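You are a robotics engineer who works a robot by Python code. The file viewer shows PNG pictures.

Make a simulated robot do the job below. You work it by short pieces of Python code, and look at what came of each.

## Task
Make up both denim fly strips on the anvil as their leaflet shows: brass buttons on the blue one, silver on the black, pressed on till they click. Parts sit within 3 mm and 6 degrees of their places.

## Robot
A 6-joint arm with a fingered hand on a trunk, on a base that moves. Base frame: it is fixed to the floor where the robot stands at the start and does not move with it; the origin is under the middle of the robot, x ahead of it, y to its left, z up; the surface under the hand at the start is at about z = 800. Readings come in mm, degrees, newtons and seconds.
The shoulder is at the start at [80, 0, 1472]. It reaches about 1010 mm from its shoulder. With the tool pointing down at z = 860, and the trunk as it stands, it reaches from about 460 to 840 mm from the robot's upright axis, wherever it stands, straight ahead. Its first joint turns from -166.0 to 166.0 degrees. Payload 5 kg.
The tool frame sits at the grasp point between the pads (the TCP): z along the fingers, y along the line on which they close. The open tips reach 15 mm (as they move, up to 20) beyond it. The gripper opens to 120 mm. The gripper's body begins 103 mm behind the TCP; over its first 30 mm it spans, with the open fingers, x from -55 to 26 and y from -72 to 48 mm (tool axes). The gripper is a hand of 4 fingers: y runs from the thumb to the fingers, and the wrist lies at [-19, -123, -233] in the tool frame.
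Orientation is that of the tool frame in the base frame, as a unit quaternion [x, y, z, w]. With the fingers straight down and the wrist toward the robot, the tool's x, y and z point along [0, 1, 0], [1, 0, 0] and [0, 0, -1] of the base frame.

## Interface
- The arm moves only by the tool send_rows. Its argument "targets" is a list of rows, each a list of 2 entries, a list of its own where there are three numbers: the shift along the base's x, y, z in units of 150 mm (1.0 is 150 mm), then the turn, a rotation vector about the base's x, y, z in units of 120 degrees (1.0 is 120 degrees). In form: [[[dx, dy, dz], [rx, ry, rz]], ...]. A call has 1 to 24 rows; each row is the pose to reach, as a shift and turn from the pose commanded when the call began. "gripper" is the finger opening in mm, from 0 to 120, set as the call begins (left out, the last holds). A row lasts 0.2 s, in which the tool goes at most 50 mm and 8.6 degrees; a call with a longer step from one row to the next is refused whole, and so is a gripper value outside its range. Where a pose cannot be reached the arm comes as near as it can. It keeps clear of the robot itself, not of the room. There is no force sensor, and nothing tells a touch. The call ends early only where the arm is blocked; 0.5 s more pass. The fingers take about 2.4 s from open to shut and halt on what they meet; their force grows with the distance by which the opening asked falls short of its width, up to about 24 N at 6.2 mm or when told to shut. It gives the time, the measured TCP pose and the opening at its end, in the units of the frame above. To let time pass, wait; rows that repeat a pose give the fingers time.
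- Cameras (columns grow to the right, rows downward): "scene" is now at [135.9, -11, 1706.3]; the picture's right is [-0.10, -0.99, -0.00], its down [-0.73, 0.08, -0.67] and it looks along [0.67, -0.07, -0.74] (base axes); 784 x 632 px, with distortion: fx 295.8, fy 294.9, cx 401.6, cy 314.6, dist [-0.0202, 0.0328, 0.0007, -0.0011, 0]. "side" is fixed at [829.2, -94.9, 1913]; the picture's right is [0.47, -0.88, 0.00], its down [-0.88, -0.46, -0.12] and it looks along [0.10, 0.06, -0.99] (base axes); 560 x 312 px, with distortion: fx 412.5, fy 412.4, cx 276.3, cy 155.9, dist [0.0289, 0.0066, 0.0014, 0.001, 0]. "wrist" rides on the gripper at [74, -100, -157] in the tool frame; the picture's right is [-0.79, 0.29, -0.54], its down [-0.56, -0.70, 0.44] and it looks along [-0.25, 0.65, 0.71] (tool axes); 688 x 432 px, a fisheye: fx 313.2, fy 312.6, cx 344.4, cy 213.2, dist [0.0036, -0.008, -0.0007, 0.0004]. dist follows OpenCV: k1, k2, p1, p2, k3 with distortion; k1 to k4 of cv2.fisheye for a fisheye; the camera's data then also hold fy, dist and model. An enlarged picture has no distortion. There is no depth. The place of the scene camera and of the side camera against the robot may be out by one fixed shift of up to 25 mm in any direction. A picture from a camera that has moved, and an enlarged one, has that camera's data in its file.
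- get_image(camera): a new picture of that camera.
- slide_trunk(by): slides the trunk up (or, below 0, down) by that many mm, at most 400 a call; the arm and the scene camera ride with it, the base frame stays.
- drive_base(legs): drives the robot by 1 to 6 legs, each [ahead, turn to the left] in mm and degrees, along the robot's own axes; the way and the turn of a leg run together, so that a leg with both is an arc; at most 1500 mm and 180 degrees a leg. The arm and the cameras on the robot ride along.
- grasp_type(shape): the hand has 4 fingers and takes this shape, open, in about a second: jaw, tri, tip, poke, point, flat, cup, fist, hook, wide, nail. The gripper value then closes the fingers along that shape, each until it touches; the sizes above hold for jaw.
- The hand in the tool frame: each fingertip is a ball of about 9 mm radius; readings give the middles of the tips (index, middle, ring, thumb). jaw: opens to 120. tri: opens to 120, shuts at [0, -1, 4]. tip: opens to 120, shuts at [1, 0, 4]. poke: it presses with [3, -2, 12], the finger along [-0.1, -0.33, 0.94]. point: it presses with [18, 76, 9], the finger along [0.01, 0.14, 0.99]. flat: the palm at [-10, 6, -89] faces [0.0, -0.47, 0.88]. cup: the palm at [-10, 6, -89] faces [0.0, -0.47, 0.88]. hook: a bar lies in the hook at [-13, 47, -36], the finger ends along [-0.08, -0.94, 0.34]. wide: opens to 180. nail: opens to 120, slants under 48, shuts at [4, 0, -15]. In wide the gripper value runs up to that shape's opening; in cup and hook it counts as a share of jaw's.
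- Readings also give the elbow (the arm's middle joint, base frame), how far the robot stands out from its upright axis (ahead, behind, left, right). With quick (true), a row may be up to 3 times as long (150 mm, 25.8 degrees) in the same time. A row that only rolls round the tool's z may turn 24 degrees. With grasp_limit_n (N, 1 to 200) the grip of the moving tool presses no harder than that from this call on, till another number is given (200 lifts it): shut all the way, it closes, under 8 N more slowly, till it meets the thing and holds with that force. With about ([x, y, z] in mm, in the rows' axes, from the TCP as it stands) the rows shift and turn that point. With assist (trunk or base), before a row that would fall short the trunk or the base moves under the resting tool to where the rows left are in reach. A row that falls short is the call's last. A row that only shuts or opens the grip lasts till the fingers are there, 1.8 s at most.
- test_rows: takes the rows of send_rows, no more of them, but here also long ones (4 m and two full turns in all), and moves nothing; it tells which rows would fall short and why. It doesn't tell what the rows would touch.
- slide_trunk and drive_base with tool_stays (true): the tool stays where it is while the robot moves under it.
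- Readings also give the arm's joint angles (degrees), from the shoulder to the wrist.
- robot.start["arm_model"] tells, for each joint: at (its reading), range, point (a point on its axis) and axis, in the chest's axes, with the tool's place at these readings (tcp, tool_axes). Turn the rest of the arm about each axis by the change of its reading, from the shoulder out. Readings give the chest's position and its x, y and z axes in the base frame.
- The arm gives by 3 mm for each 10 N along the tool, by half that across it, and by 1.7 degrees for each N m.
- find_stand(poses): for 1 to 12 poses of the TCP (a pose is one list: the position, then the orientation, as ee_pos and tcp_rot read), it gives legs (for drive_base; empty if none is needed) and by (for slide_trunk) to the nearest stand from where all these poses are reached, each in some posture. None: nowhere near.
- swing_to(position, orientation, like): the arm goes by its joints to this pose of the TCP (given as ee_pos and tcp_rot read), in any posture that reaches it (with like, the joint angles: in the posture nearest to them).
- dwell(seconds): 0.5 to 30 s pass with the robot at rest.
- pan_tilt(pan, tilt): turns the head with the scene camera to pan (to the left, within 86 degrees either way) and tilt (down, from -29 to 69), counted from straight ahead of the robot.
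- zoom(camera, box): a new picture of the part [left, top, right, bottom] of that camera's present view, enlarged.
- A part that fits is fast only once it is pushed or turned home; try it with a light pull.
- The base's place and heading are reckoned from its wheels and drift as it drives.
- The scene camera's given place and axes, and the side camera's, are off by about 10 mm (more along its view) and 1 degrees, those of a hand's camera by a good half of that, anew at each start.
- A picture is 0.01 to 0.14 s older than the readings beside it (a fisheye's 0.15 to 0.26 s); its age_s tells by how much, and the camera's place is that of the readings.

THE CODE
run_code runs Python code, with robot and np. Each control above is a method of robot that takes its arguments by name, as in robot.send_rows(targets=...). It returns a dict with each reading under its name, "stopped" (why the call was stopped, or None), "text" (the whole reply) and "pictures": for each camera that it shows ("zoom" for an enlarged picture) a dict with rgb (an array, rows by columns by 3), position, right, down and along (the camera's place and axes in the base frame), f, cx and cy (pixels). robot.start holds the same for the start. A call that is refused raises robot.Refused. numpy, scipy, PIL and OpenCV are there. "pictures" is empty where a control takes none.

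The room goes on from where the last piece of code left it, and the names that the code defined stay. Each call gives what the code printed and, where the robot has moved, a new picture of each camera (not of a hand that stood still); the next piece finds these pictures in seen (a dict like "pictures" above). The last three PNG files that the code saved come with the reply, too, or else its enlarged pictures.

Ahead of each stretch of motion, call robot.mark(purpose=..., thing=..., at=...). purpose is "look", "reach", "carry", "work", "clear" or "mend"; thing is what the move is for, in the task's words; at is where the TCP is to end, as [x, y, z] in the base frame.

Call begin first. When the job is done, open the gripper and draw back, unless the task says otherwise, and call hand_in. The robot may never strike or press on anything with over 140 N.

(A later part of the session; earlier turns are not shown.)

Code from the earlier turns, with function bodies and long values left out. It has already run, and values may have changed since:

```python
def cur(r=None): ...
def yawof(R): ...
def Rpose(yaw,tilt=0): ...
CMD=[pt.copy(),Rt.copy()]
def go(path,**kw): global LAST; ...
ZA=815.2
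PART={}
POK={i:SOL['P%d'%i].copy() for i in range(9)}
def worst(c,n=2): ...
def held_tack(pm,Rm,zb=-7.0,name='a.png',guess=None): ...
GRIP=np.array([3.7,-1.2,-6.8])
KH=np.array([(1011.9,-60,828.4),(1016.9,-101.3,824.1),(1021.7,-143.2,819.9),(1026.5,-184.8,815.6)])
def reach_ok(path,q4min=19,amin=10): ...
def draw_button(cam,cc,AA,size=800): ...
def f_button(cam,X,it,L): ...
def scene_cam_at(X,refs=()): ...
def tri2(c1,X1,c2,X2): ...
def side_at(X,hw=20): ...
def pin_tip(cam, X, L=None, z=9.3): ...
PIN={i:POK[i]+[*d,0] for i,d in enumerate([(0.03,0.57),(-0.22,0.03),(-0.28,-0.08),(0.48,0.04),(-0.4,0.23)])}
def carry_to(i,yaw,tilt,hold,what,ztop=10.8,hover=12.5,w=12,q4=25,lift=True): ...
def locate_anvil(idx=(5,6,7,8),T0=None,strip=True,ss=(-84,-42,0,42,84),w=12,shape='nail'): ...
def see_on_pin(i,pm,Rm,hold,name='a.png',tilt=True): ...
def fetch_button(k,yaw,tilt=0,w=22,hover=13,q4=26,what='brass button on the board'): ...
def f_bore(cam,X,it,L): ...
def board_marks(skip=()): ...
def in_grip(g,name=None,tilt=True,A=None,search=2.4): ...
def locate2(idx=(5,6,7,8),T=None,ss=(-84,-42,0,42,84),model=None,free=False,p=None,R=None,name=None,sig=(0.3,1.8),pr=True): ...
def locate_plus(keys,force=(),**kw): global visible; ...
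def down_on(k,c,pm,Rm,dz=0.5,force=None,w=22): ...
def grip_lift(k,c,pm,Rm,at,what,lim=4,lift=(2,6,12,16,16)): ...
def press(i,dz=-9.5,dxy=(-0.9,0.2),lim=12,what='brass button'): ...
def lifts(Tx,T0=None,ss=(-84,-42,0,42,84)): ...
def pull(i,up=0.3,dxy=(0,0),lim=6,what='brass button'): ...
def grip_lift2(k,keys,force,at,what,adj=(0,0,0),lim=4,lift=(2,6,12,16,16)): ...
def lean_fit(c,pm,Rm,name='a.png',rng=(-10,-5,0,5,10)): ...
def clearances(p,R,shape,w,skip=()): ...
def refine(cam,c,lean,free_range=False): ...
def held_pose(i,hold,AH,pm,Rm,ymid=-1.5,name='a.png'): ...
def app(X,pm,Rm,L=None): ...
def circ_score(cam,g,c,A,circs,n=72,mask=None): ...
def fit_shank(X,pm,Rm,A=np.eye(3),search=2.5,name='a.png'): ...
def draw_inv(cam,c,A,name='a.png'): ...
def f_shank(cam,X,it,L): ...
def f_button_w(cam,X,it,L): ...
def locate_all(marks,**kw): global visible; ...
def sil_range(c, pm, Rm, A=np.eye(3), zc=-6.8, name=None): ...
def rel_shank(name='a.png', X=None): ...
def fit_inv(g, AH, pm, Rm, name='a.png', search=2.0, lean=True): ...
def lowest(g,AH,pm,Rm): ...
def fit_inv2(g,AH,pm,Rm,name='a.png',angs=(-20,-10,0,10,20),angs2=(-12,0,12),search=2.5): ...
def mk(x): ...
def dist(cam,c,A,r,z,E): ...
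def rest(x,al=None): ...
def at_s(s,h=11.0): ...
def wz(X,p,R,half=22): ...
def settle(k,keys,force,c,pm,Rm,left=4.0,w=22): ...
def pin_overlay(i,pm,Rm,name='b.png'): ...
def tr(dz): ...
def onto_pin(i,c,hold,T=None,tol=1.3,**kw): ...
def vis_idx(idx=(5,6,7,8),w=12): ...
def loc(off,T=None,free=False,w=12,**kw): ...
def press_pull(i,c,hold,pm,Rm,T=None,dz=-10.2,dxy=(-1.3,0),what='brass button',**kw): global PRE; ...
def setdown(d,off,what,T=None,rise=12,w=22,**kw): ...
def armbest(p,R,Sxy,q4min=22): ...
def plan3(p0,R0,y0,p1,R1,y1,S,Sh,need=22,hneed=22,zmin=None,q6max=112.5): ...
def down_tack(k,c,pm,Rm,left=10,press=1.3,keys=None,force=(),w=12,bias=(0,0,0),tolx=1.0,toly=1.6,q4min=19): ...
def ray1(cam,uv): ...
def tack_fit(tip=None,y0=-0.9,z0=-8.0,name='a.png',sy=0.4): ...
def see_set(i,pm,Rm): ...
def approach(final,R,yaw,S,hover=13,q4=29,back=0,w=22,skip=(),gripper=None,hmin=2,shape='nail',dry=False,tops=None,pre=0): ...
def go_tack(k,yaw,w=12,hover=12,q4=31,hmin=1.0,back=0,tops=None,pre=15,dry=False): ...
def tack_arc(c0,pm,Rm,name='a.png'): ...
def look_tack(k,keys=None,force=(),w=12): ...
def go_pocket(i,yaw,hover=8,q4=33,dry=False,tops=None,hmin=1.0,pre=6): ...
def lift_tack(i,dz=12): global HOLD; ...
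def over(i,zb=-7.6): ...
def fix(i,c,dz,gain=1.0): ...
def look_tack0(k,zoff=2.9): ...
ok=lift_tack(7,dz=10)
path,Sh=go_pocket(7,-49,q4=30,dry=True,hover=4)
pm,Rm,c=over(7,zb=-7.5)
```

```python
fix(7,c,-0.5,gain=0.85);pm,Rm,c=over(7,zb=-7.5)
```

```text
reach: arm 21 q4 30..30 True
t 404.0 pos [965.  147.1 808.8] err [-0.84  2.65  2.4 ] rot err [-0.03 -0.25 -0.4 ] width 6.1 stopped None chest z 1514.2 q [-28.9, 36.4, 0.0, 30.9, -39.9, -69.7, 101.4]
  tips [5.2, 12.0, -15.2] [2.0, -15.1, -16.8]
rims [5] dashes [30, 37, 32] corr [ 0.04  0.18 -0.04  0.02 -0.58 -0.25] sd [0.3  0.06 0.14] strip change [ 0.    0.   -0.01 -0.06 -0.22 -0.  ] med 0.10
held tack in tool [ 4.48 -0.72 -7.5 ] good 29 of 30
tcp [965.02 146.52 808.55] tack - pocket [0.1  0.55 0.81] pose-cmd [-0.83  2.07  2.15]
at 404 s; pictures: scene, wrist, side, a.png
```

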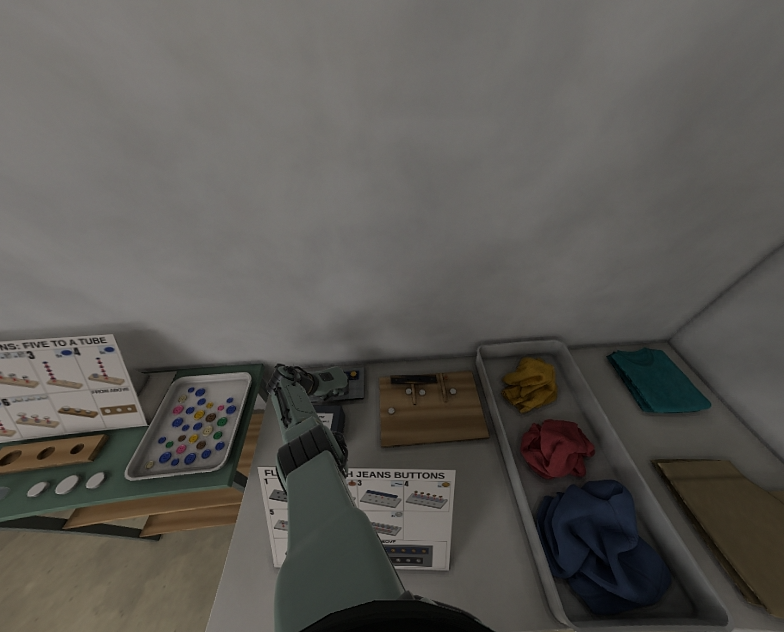

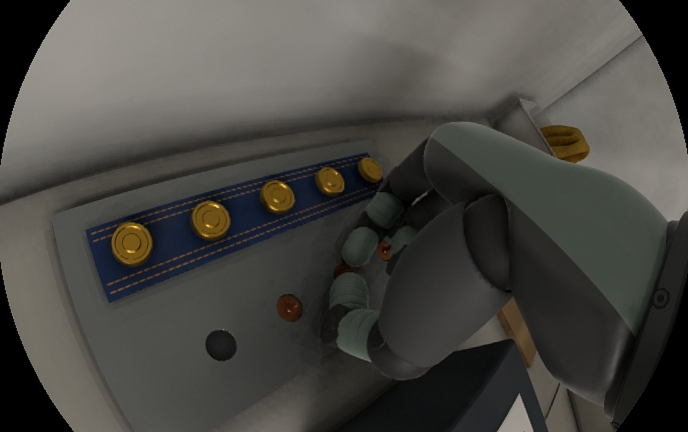

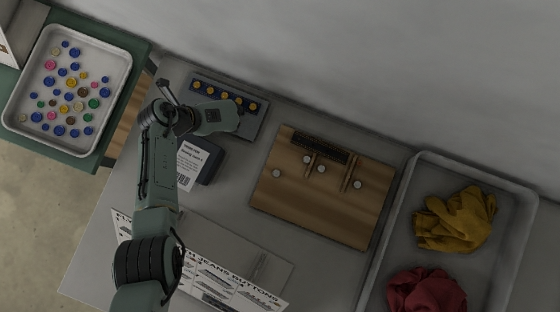

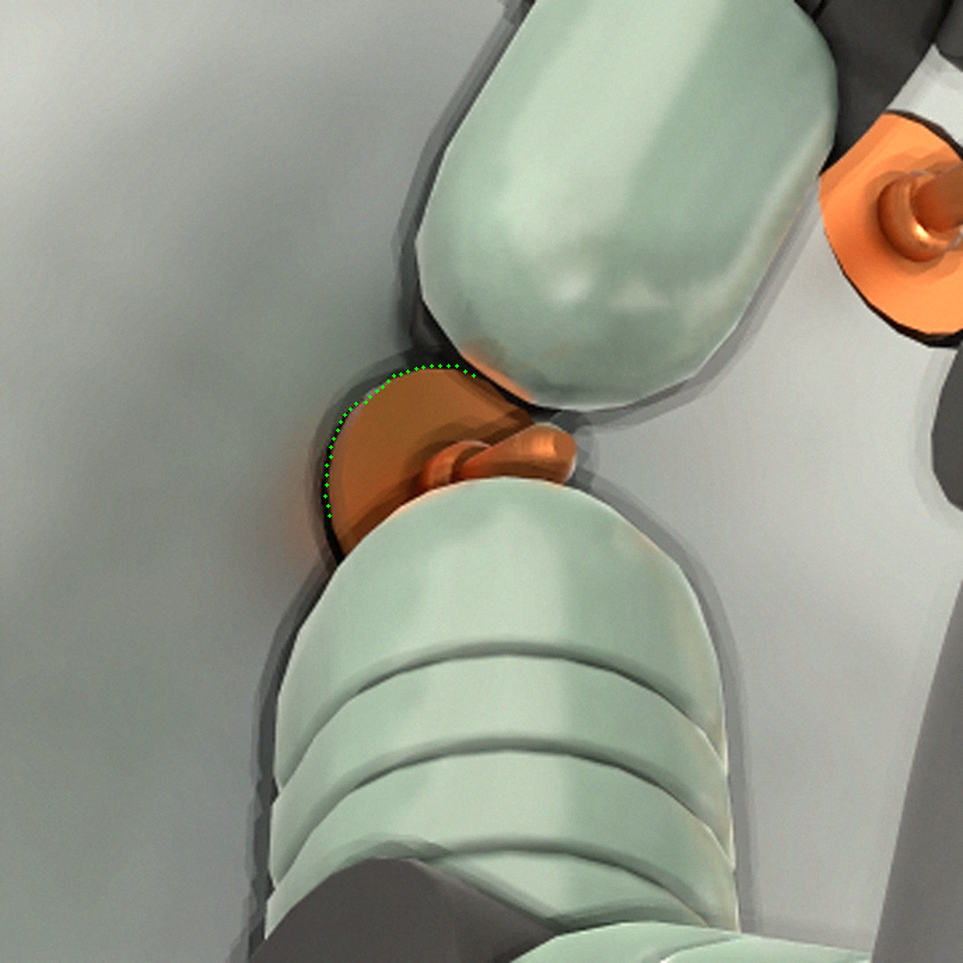

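```python
robot.mark(purpose='clear',thing='tack in its place',at=(CMD[0]+[0,0,30]).tolist())
go([(CMD[0]+[0,-0.25,-0.3],CMD[1])]*2,gripper=14)
pm,Rm,_=locate2(idx=[5]);c=see_set(7,pm,Rm)
```

```text
t 405.5 pos [964.4 146.1 808.3] err [-1.44  1.9   2.2 ] rot err [-0.03 -0.25 -0.4 ] width 15.7 stopped None chest z 1514.2 q [-28.8, 36.4, 0.0, 30.7, -40.0, -69.5, 101.5]
  tips [5.0, 17.6, -14.5] [2.7, -18.5, -15.8]
rims [5] dashes [30, 37, 32] corr [ 0.03  0.17 -0.06  0.1  -0.45 -0.68] sd [0.3  0.06 0.14] strip change [ 0.   0.   0.  -0.1 -0.2  0. ] med 0.15
pin tip - pocket [-0.6  -0.28  0.  ] 0.8706550650233423
at 406 s; pictures: scene, wrist, side, a.png
```

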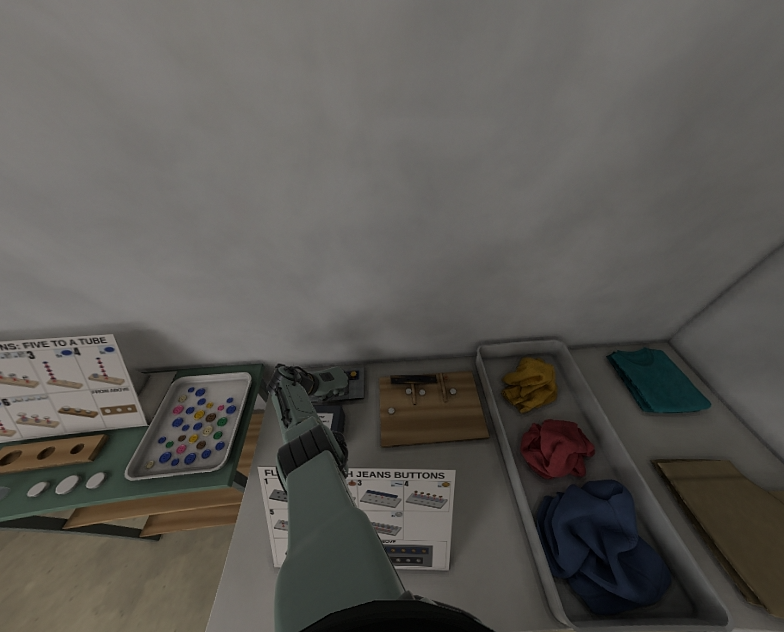

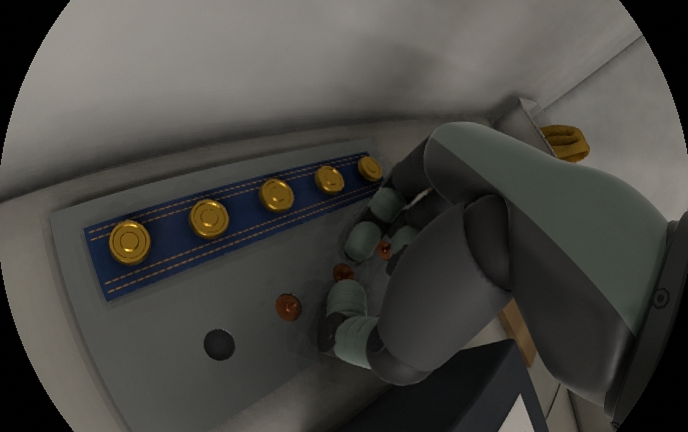

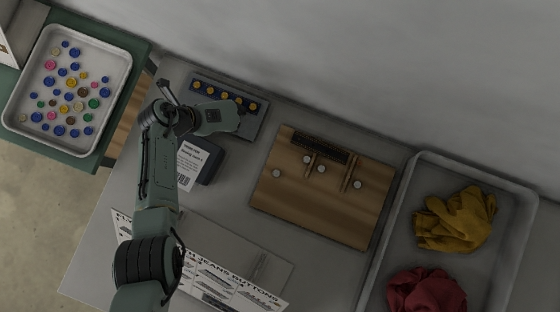

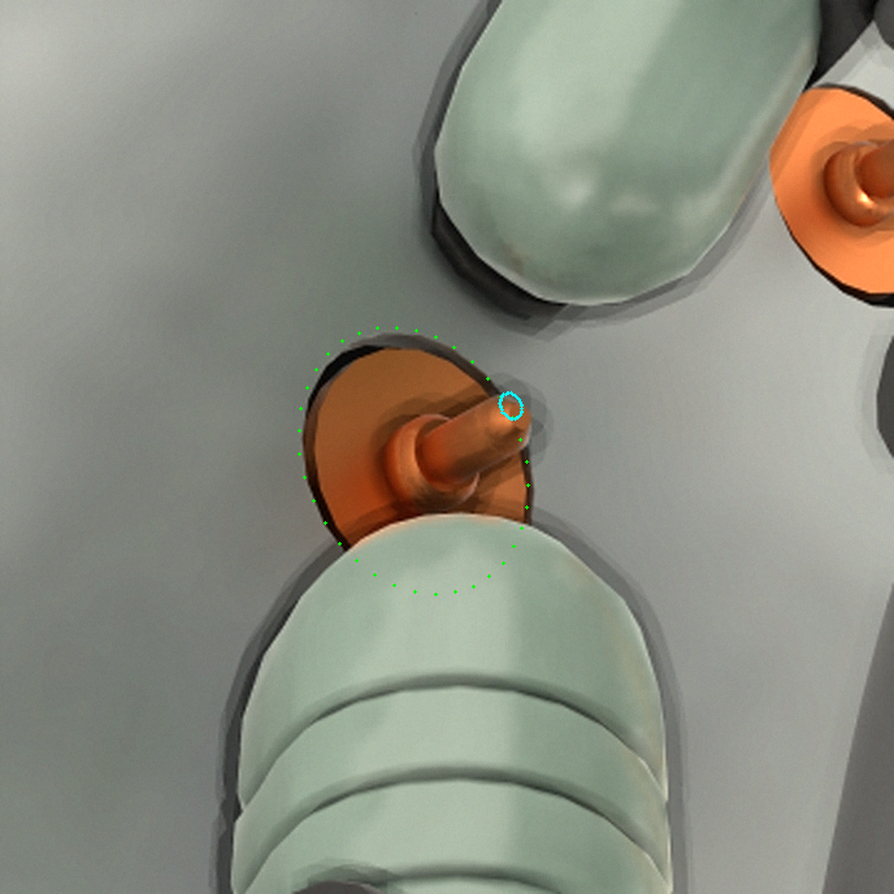

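```python
PIN[7]=POK[7]+[-0.35,-0.25,0]
for yaw in (6,8,10,12,14,16):
    R=Rpose(yaw,0);p=PART['T6']-R@GRIP
    print(yaw,{k:round(float(v),1) for k,v in sorted(clearances(p,R,'nail',10,('T6',)).items(),key=lambda kv:kv[1])[:3]},{k:round(float(v),1) for k,v in sorted(clearances(p+[0,-1,0],R,'nail',10,('T6',)).items(),key=lambda kv:kv[1])[:3]})
path,Sh=go_tack('T6',12,w=10,hover=10,q4=30,dry=True)
for p,R in path: print(p,round(yawof(R)))
```

```text
6 {'rib2': 0.7, 'S3': 2.8, 'black': 22.9} {'rib2': 1.6, 'S3': 2.5, 'black': 23.9}
8 {'rib2': 1.1, 'S3': 2.6, 'black': 23.4} {'rib2': 2.1, 'S3': 2.3, 'black': 24.3}
10 {'rib2': 1.6, 'S3': 2.4, 'black': 23.8} {'S3': 2.0, 'rib2': 2.5, 'black': 24.8}
12 {'rib2': 1.8, 'S3': 2.2, 'black': 23.9} {'S3': 1.9, 'rib2': 2.8, 'black': 24.9}
14 {'rib2': 1.3, 'S3': 2.1, 'black': 23.4} {'S3': 1.9, 'rib2': 2.3, 'black': 24.4}
16 {'rib2': 0.8, 'S3': 2.1, 'black': 22.9} {'rib2': 1.8, 'S3': 1.9, 'black': 23.9}
plan3 pen 1 arm 21 hand 22 q4 30 q6 70
  trunk 1558 rows 14 arm 21 (12, 'rib2', 6.6) mid 22 drop 0 True
hover arm [50. 30.] final S3 3 rib2 3 black 25
[970.59 127.94 855.11] -48
[979.89  97.34 863.62] -45
[991.06  61.41 873.65] -41
[1002.07   25.38  883.53] -38
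[1012.53  -10.98  892.7 ] -33
[1022.1   -47.97  900.21] -28
[1030.37  -85.76  904.45] -23
[1036.82 -124.07  902.92] -16
[1040.77 -161.28  892.6 ] -9
[1041.92 -194.27  872.23] -1
[1040.79 -220.94  844.01] 6
[1039.25 -235.    823.04] 10
[1038.54 -239.83  814.6 ] 12
[1038.54 -239.83  814.6 ] 12
at 406 s; pictures: none, as the robot has not moved
```

```python
go_tack('T6',12,w=10,hover=11,q4=30)
pm,Rm,c=look_tack('T6',w=10)
d=(c-Rm@GRIP)-pm;print(d@Rm,worst(clearances(pm+[0,0,d[2]],Rm,'nail',10,('T6',)),3))
```

```text
plan3 pen 1 arm 21 hand 22 q4 30 q6 70
  trunk 1558 rows 14 arm 21 (12, 'rib2', 7.3) mid 22 drop 0 True
hover arm [50. 31.] final S3 3 rib2 3 black 25
trunk 44.5 pos [965.3, 146.8, 850.7] err [-0.54  2.6   0.1 ] chest z 1558.7 q [-28.8, 36.3, 0.0, 30.7, -40.0, -69.4, 101.5] None
(14, 21.0, [72, 64, 55, 47, 39, 31, 26, 22, 22, 24, 28, 32, 33, 33], 42)
t 409.8 pos [1038.4 -237.6  816.4] err [-0.14  2.23  0.8 ] rot err [ 0.25 -0.06 -0.23] width 10.0 stopped None chest z 1557.9 q [26.3, 31.8, 0.0, 32.5, 31.8, -35.6, -51.3]
  tips [5.7, 15.0, -14.6] [3.1, -14.9, -15.4]
locate n 3 of 3 corr [-0.07  0.06 -0.47 -0.68 -0.14  2.83] sd [0.14 0.12 0.44] rms 0.25
tack - map [ 0.06 -0.26  0.  ] 29 in tool [ 2.33 -1.9   7.84] pose - cmd [-0.82  2.08  3.63] to go [ -0.41  -1.44 -14.64] tips [5.7, 15.0, -14.6] [3.1, -14.9, -15.4]
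[-1.37 -0.7  14.64] rib2 1 S3 3 black 23
at 410 s; pictures: scene, wrist, side, a.png
```

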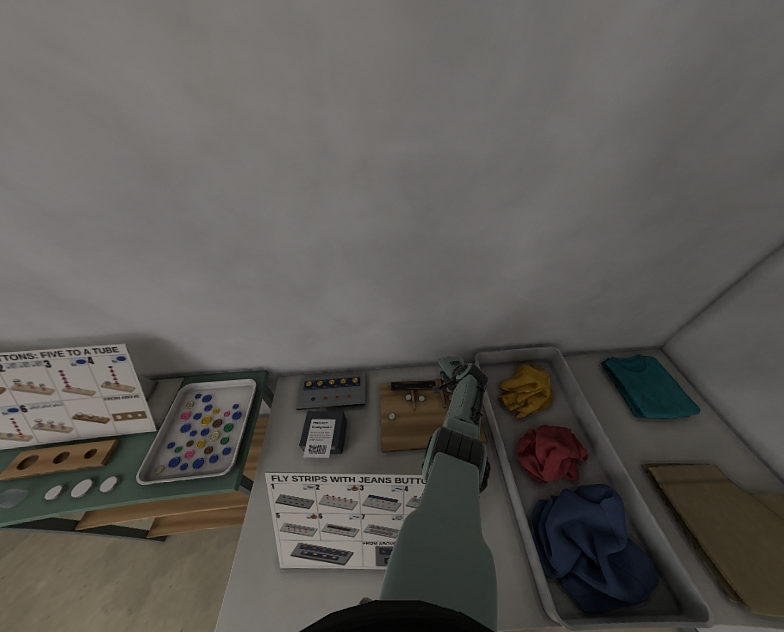

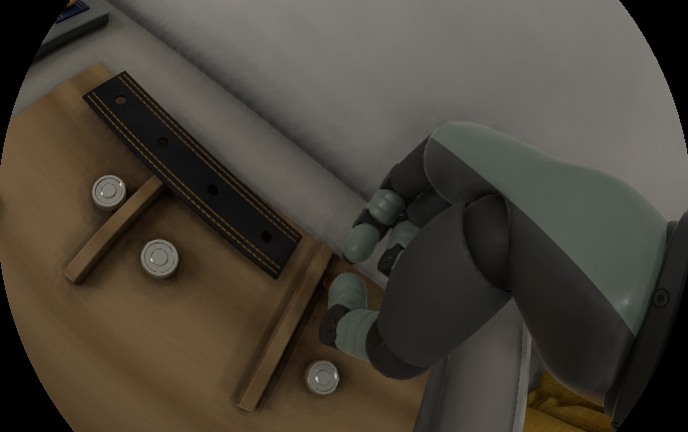

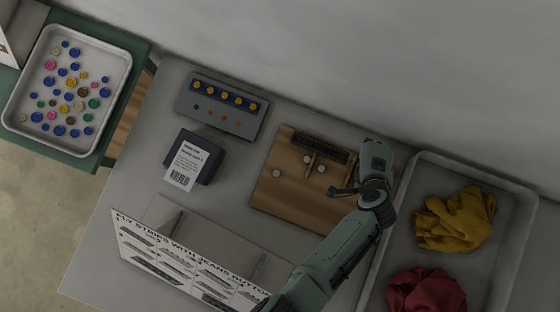

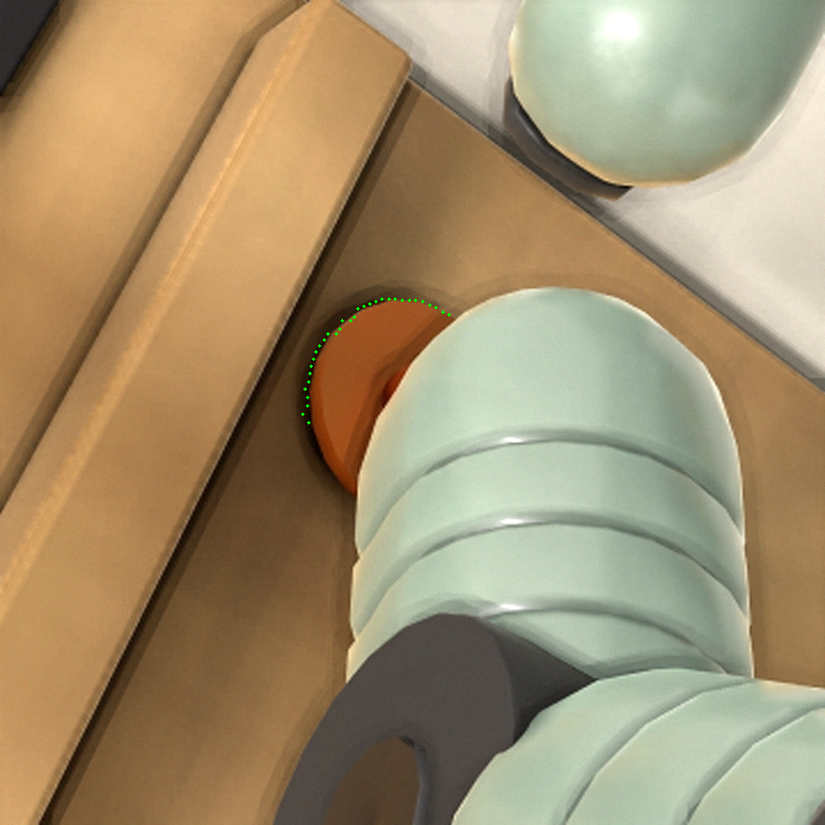

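```python
d[1]-=0.3
path=[(CMD[0]+np.array([d[0]*a,d[1]*a,-5*b]),CMD[1]) for a,b in ((0.8,0.4),(1,0.85),(1,1),(1,1))];assert reach_ok(path);go(path)
pm,Rm,c=look_tack('T6',w=10)
d=(c-Rm@GRIP)-pm;print(d@Rm,worst(clearances(pm+[0,0,d[2]],Rm,'nail',10,('T6',)),3))
```

```text
reach: arm 51 q4 28..30 True
t 410.6 pos [1036.  -240.2  812. ] err [-2.12  1.36  1.4 ] rot err [ 0.25 -0.06 -0.39] width 10.0 stopped None chest z 1558.0 q [26.4, 32.8, 0.0, 29.6, 33.2, -34.0, -53.1]
  tips [5.7, 15.0, -14.6] [3.1, -14.9, -15.4]
locate n 3 of 3 corr [-0.12  0.02  0.14  0.23 -1.19  0.59] sd [0.15 0.11 0.41] rms 0.1
tack - map [ 0.14 -0.32  0.  ] 32 in tool [5.55 0.39 1.2 ] pose - cmd [-1.9   0.17  1.99] to go [ 1.19  2.16 -8.  ] tips [5.7, 15.0, -14.6] [3.1, -14.9, -15.4]
[1.85 1.59 8.  ] S3 1 rib2 4 black 26
at 411 s; pictures: scene, wrist, side, a.png
```

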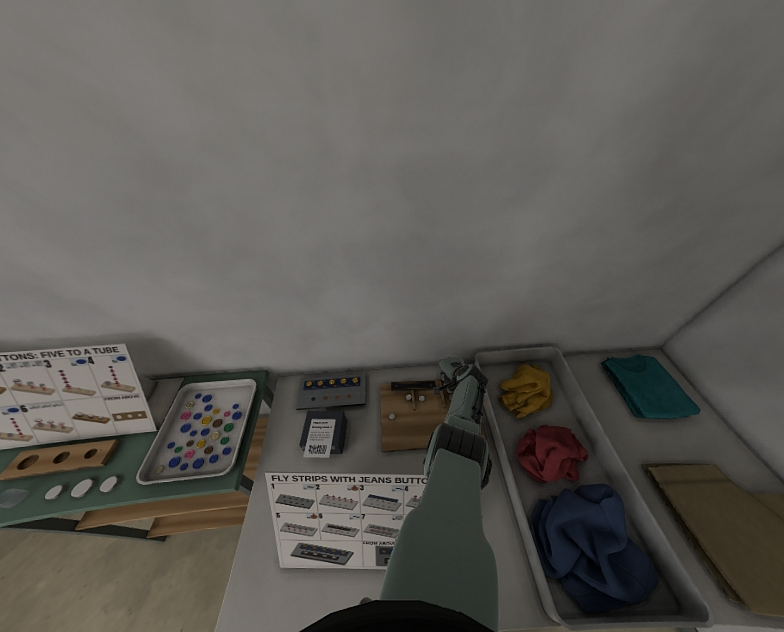

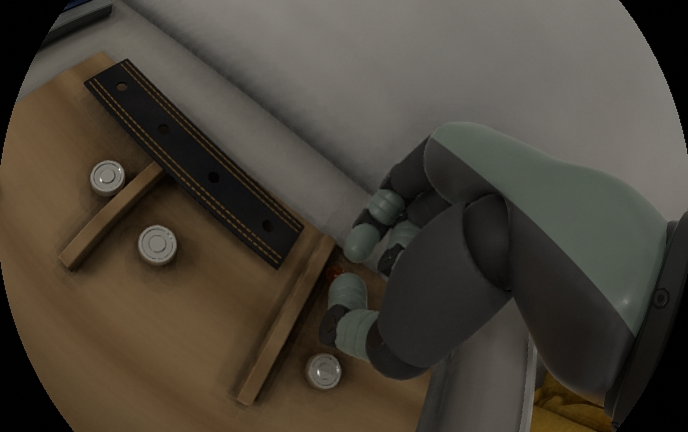

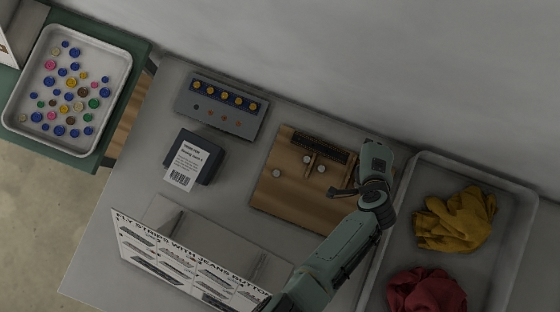

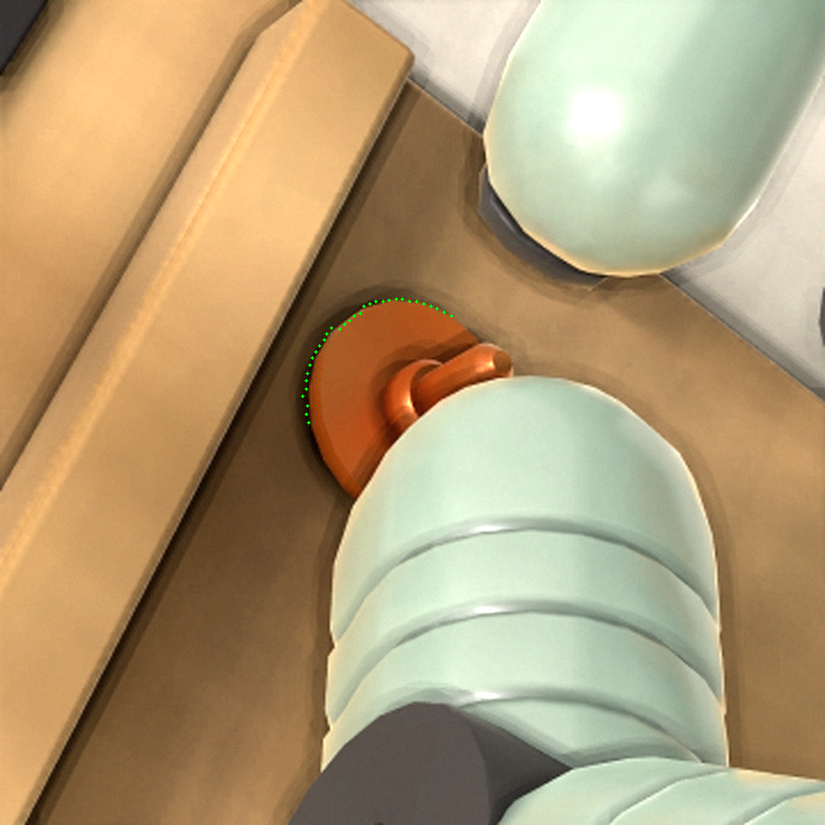

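```python
print(KH)
KV=[[wz(np.array(h),pm,Rm,42) for h in KH],(pm.copy(),Rm.copy())]
path=[(CMD[0]+np.array([0.85*a,1.3*a,-1.5*b]),CMD[1]) for a,b in ((0.9,0.5),(1,1),(1,1),(1,1))];assert reach_ok(path);go(path)
pm,Rm,c=look_tack('T6',w=10)
d=(c-Rm@GRIP)-pm;print(d@Rm,worst(clearances(pm+[0,0,d[2]],Rm,'nail',10,('T6',)),3))
```

```text
[[1011.9  -60.   828.4]
 [1016.9 -101.3  824.1]
 [1021.7 -143.2  819.9]
 [1026.5 -184.8  815.6]]
reach: arm 57 q4 25..26 True
t 411.5 pos [1038.  -237.5  811.3] err [-0.97  2.76  2.2 ] rot err [ 0.32  0.03 -0.39] width 10.0 stopped None chest z 1557.9 q [26.2, 32.9, 0.0, 29.2, 33.3, -33.7, -53.2]
  tips [5.7, 15.0, -14.6] [3.1, -14.9, -15.4]
locate n 3 of 3 corr [-0.2  -0.05  0.11 -1.61 -1.53 -0.85] sd [0.15 0.11 0.42] rms 0.19
tack - map [ 0.12 -0.36  0.  ] 30 in tool [ 3.25 -0.29 -0.94] pose - cmd [-2.58  1.23  1.35] to go [ 0.99 -0.24 -5.86] tips [5.7, 15.0, -14.6] [3.1, -14.9, -15.4]
[-0.45  0.91  5.86] S3 2 rib2 2 black 24
at 412 s; pictures: scene, wrist, side, a.png
```

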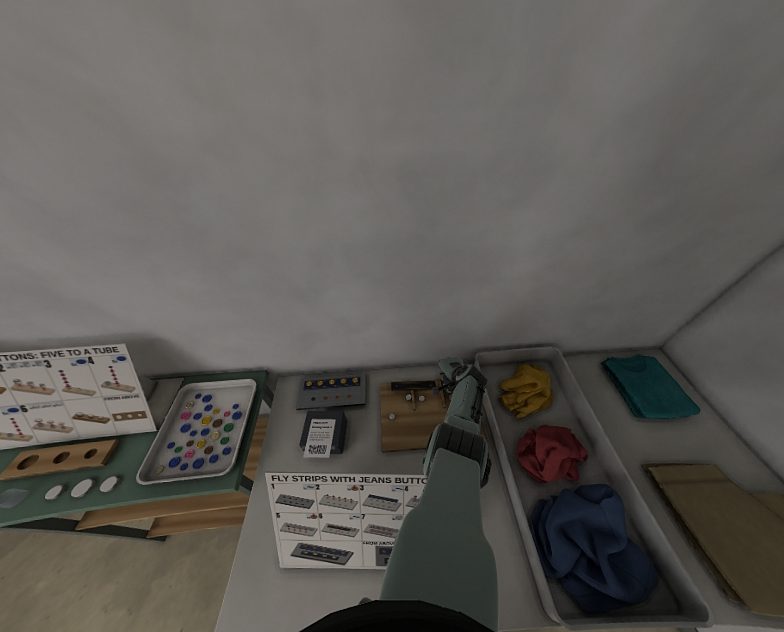

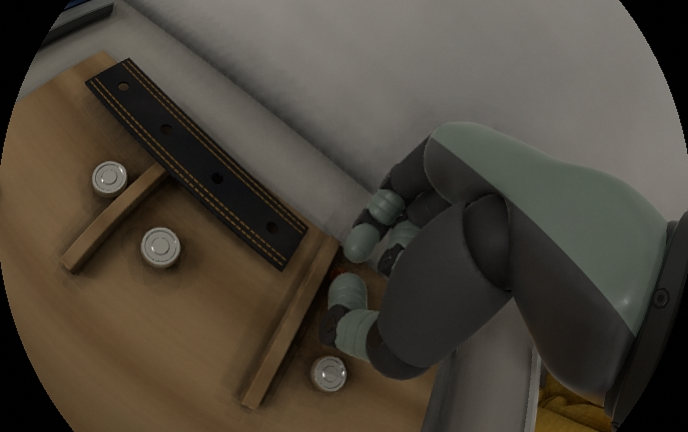

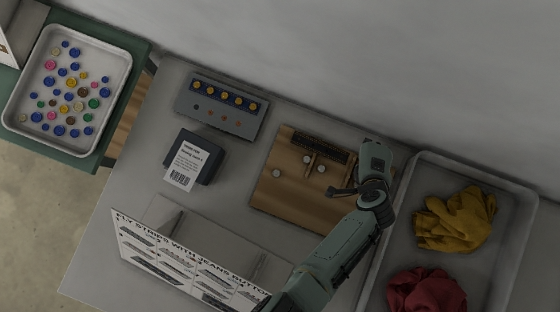

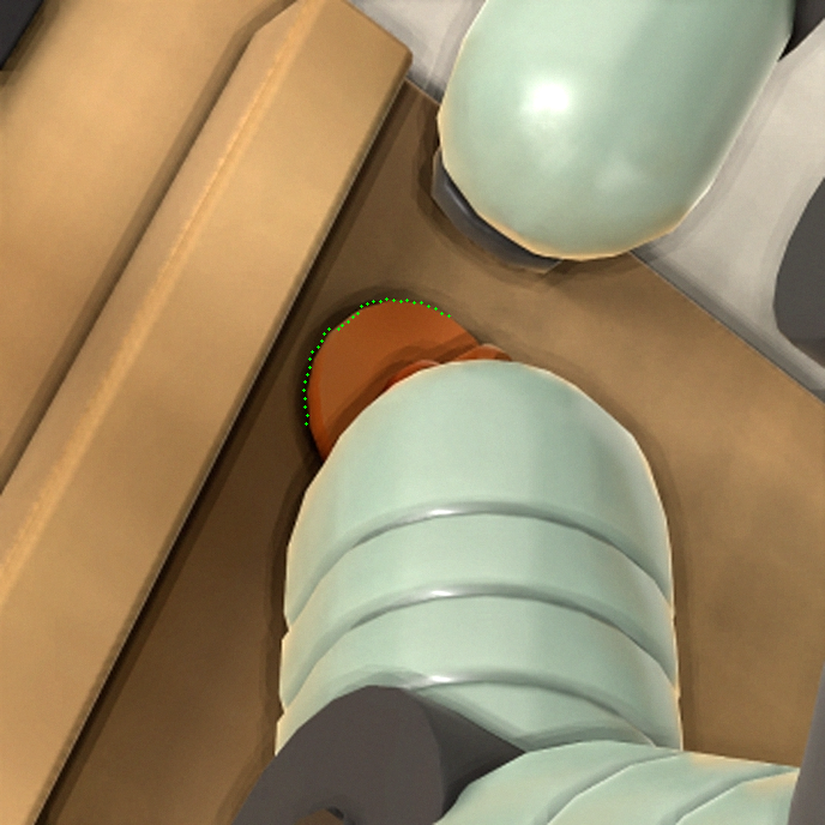

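```python
tr(d[2]-1.3);pm,Rm,c=look_tack('T6',w=10)
```

```text
trunk -7.2 pos [1036.7, -238.8, 804.4] err [-2.27  1.46  2.5 ] chest z 1550.0 q [26.2, 33.0, 0.0, 29.2, 33.3, -33.7, -53.2] None
locate n 3 of 3 corr [-0.2  -0.03  0.09  0.54 -0.38 -0.88] sd [0.17 0.11 0.41] rms 0.2
tack - map [ 0.41 -0.28  0.  ] 29 in tool [ 3.6  -0.78 -7.88] pose - cmd [-1.73  1.09  1.62] to go [ 0.43 -0.02  1.08] tips [5.7, 15.0, -14.6] [3.1, -14.9, -15.4]
at 412 s; pictures: scene, wrist, side, a.png
```

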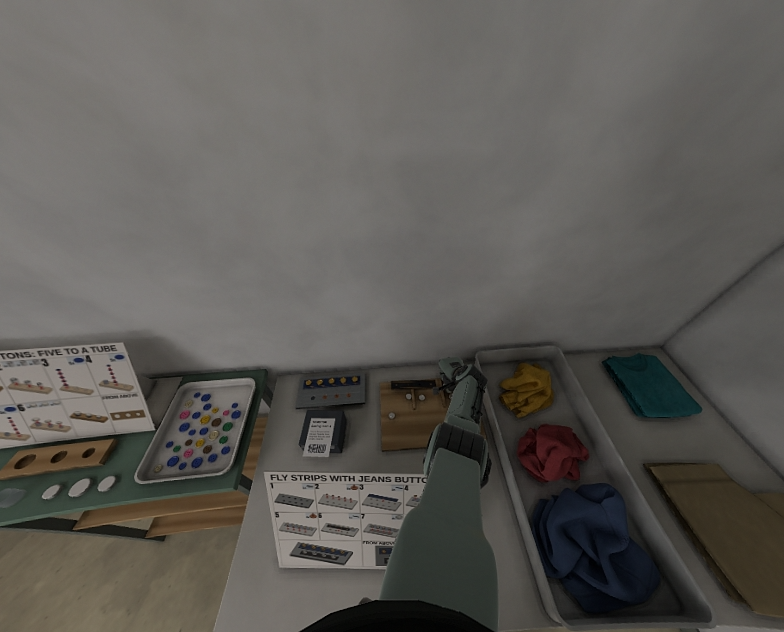

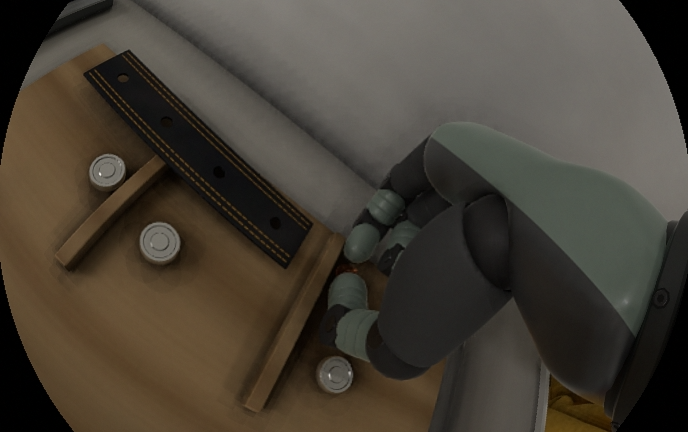

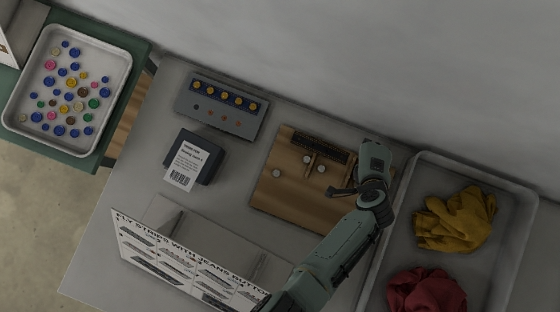

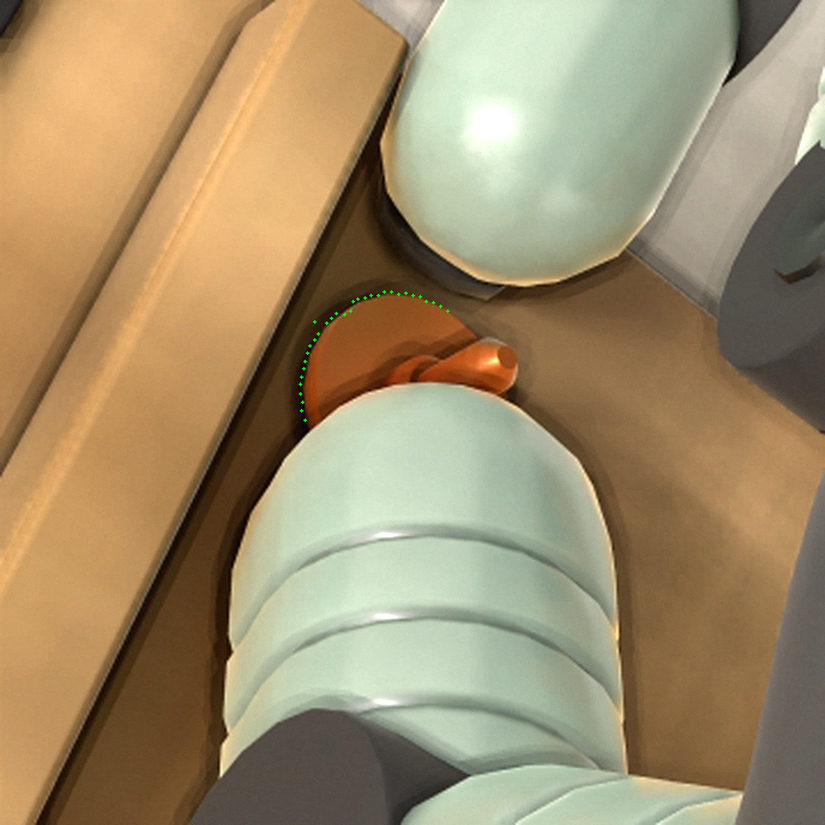

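```python
go([(CMD[0]+[0,0,-0.6],CMD[1])],gripper=0,grasp_limit_n=5)
pm,Rm,c=look_tack('T6',w=6)
```

```text
t 413.1 pos [1037.2 -239.   804.3] err [-1.77  1.26  3.  ] rot err [ 0.48  0.05 -0.39] width 7.3 stopped None chest z 1550.0 q [26.3, 33.2, 0.0, 28.6, 33.6, -33.4, -53.5]
  tips [5.7, 12.8, -15.2] [3.3, -13.5, -16.0]
locate n 3 of 3 corr [-0.19 -0.01  0.12  0.18 -0.13 -0.21] sd [0.16 0.11 0.4 ] rms 0.12
tack - map [1.21 0.62 0.  ] 29 in tool [ 4.32  0.04 -7.29] pose - cmd [-1.59  1.14  2.79] to go [1.09 0.85 0.49] tips [5.7, 12.8, -15.2] [3.3, -13.5, -16.0]
at 413 s; pictures: scene, wrist, side, a.png
```

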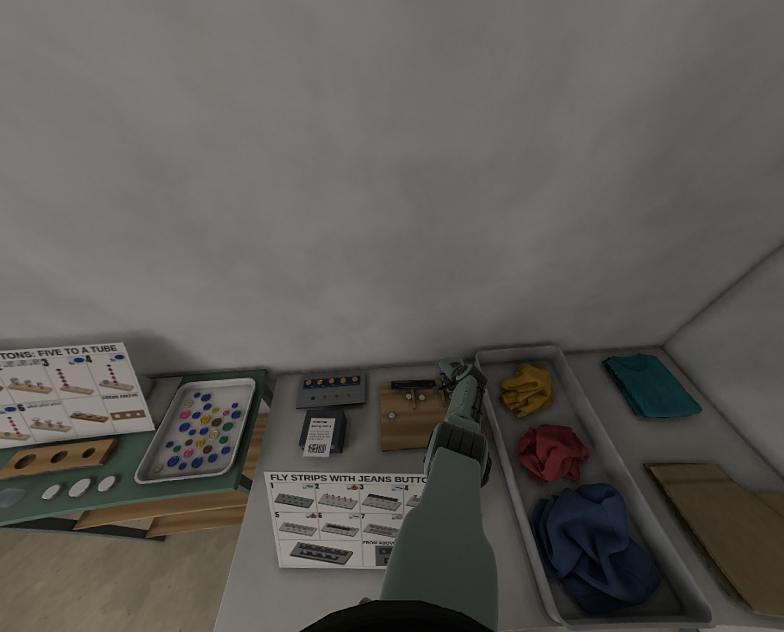

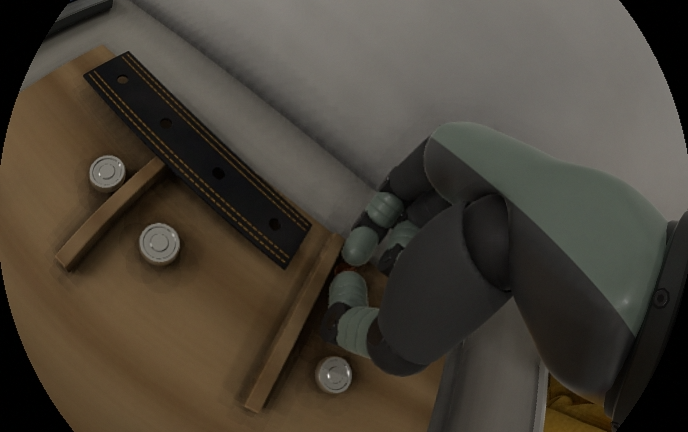

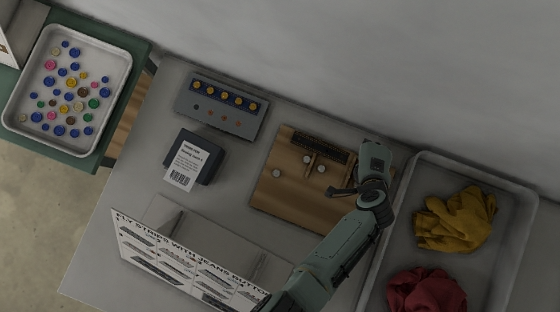

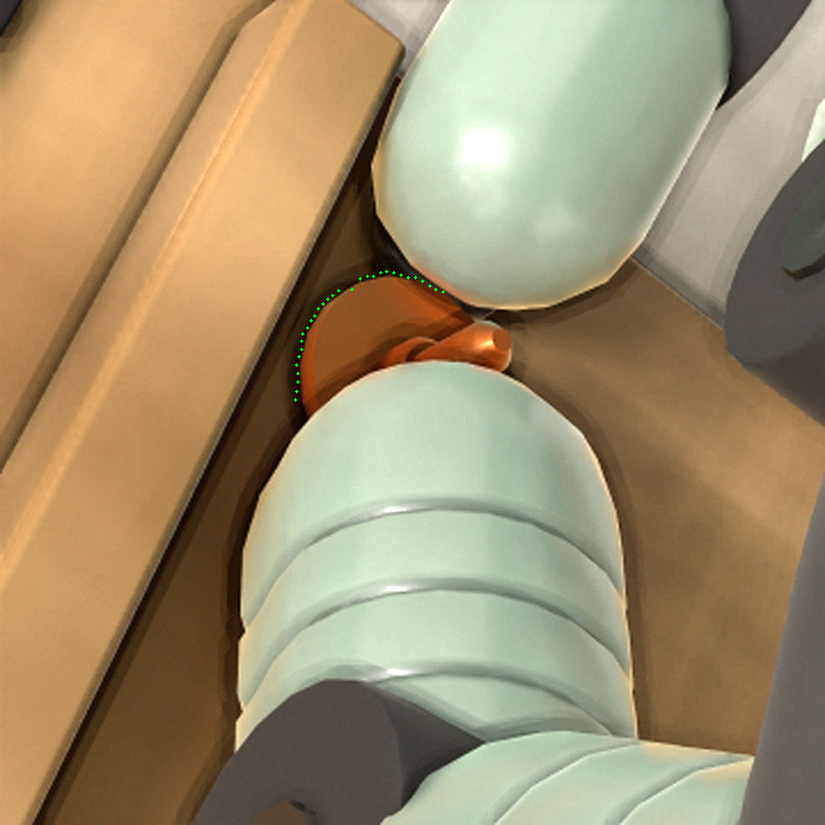

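```python
PART.pop('T6')
robot.mark(purpose='carry',thing='tack to its place on the anvil',at=POK[5].tolist())
go([(CMD[0]+[0,-0.3*min(z,4)/4,z],CMD[1]) for z in (4,10,17,20)])
p_,R_=cur();c=held_tack(p_,R_,zb=-7.4,name='a.png');HOLD=(c-p_)@R_
for yaw in (52,-48):
    try:
        path,Sh=go_pocket(5,yaw,q4=29,dry=True,hover=4,pre=0)
        print([(np.round(p).astype(int).tolist(),round(yawof(R))) for p,R in path])
    except AssertionError as e: print('no',e)
```

```text
t 414.4 pos [1037.7 -238.2  823.8] err [-1.27  2.36  2.5 ] rot err [ 0.32  0.03 -0.39] width 6.8 stopped None chest z 1550.0 q [26.3, 29.4, 0.0, 39.4, 28.6, -39.5, -47.5]
  tips [4.7, 13.5, -14.7] [2.6, -12.8, -16.4]
held tack in tool [ 4.15  1.12 -7.41] good 27 of 30
plan3 pen 0 arm 22 hand 37 q4 30 q6 60
  trunk 1551 rows 16 arm 22 (14, 'P0', 12.4) mid 37 drop 0 True
hover arm [43. 30.] final P6 11 P0 11 P1 21
[([1037, -228, 832], 15), ([1033, -201, 851], 20), ([1028, -166, 866], 27), ([1023, -129, 874], 33), ([1018, -91, 877], 39), ([1013, -54, 878], 43), ([1007, -16, 877], 46), ([1002, 22, 875], 49), ([995, 60, 873], 50), ([989, 97, 871], 51), ([982, 135, 865], 52), ([975, 171, 854], 52), ([968, 203, 835], 52), ([963, 221, 819], 52), ([962, 228, 812], 52), ([962, 228, 812], 52)]
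plan3 pen 0 arm 22 hand 22 q4 29 q6 78
  trunk 1551 rows 15 arm 22 (4, 'wall', 21.7) mid 22 drop 89 True
hover arm [10. 29.] final P6 10 P1 17 P2 25
no
at 414 s; pictures: scene, wrist, side, a.png
```

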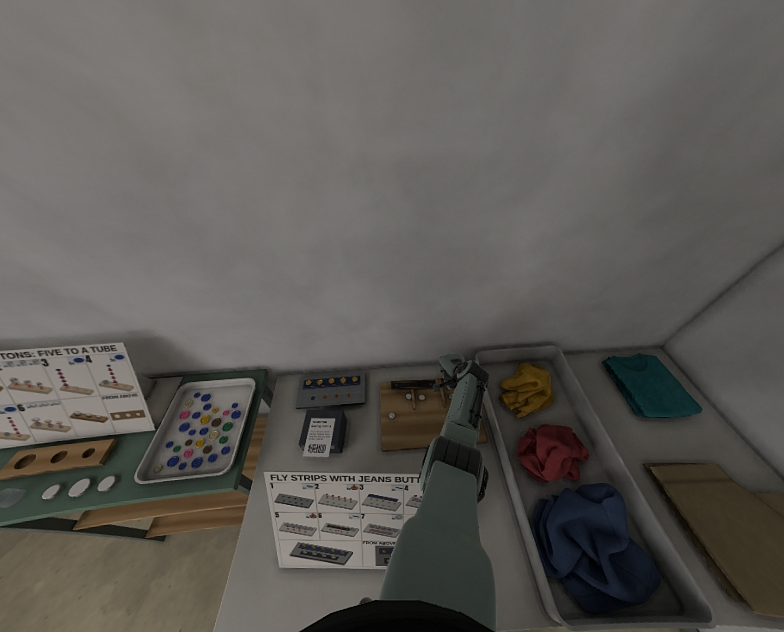

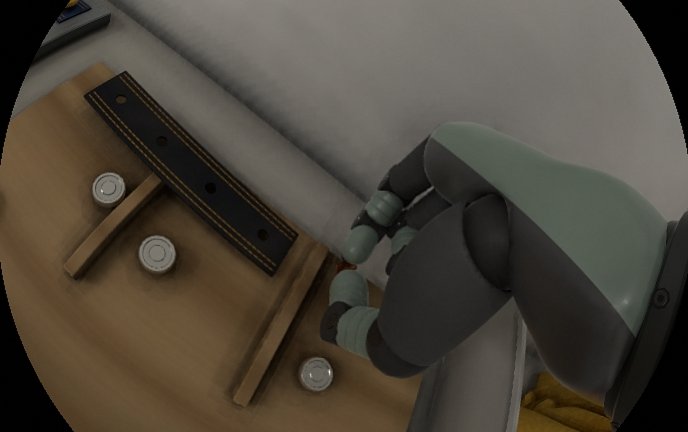

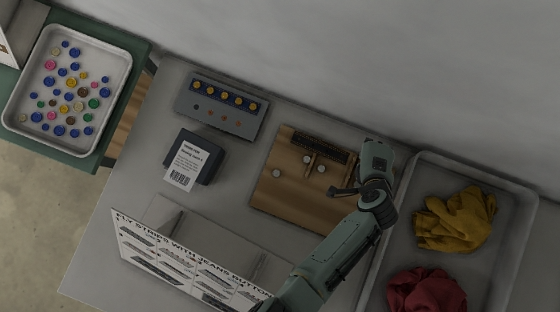

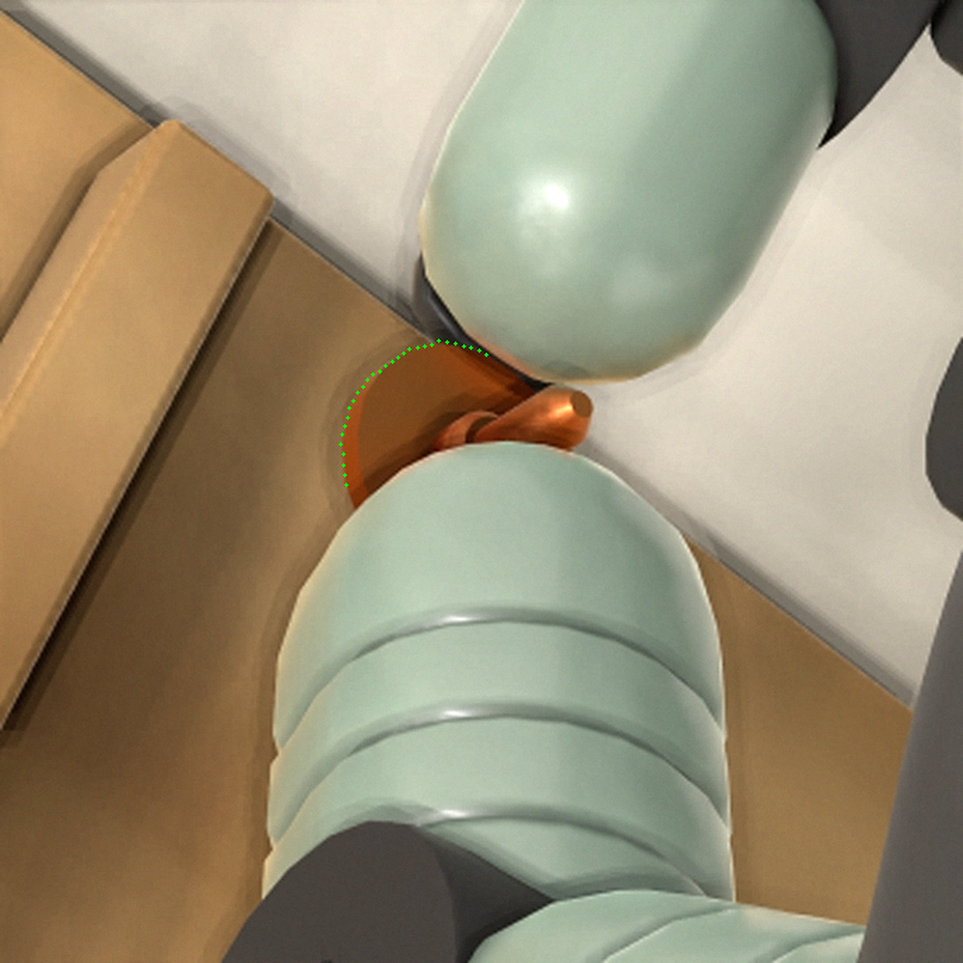

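```python
go_pocket(5,52,q4=29,hover=5,pre=0);pm,Rm,c=over(5,zb=-7.4)
```

```text
plan3 pen 0 arm 22 hand 37 q4 31 q6 60
  trunk 1551 rows 16 arm 22 (14, 'P0', 12.7) mid 37 drop 0 True
hover arm [43. 31.] final P6 11 P0 11 P1 21
(16, 20.4, [35, 37, 40, 40, 38, 37, 37, 38, 39, 41, 43, 46, 49, 51, 52, 52], 30)
t 418.0 pos [961.3 230.1 815.6] err [-0.45  2.2   2.4 ] rot err [ 0.11 -0.04 -0.17] width 6.4 stopped None chest z 1550.0 q [-17.8, 32.4, 0.0, 32.6, 28.4, -34.2, -45.5]
  tips [4.7, 13.5, -14.7] [3.3, -12.6, -16.1]
rims [] dashes [4, 1] corr [-0.01  0.01  0.01  0.06 -1.15  0.16] sd [1.24 0.8  1.2 ] strip change [-0.    0.   -0.03 -0.01 -0.14 -0.  ] med 0.11
held tack in tool [ 3.99  0.57 -7.4 ] good 30 of 30
tcp [961.36 228.95 815.76] tack - pocket [ 0.85 -0.92  7.93] pose-cmd [-0.39  1.05  2.56]
at 418 s; pictures: scene, wrist, side, a.png
```

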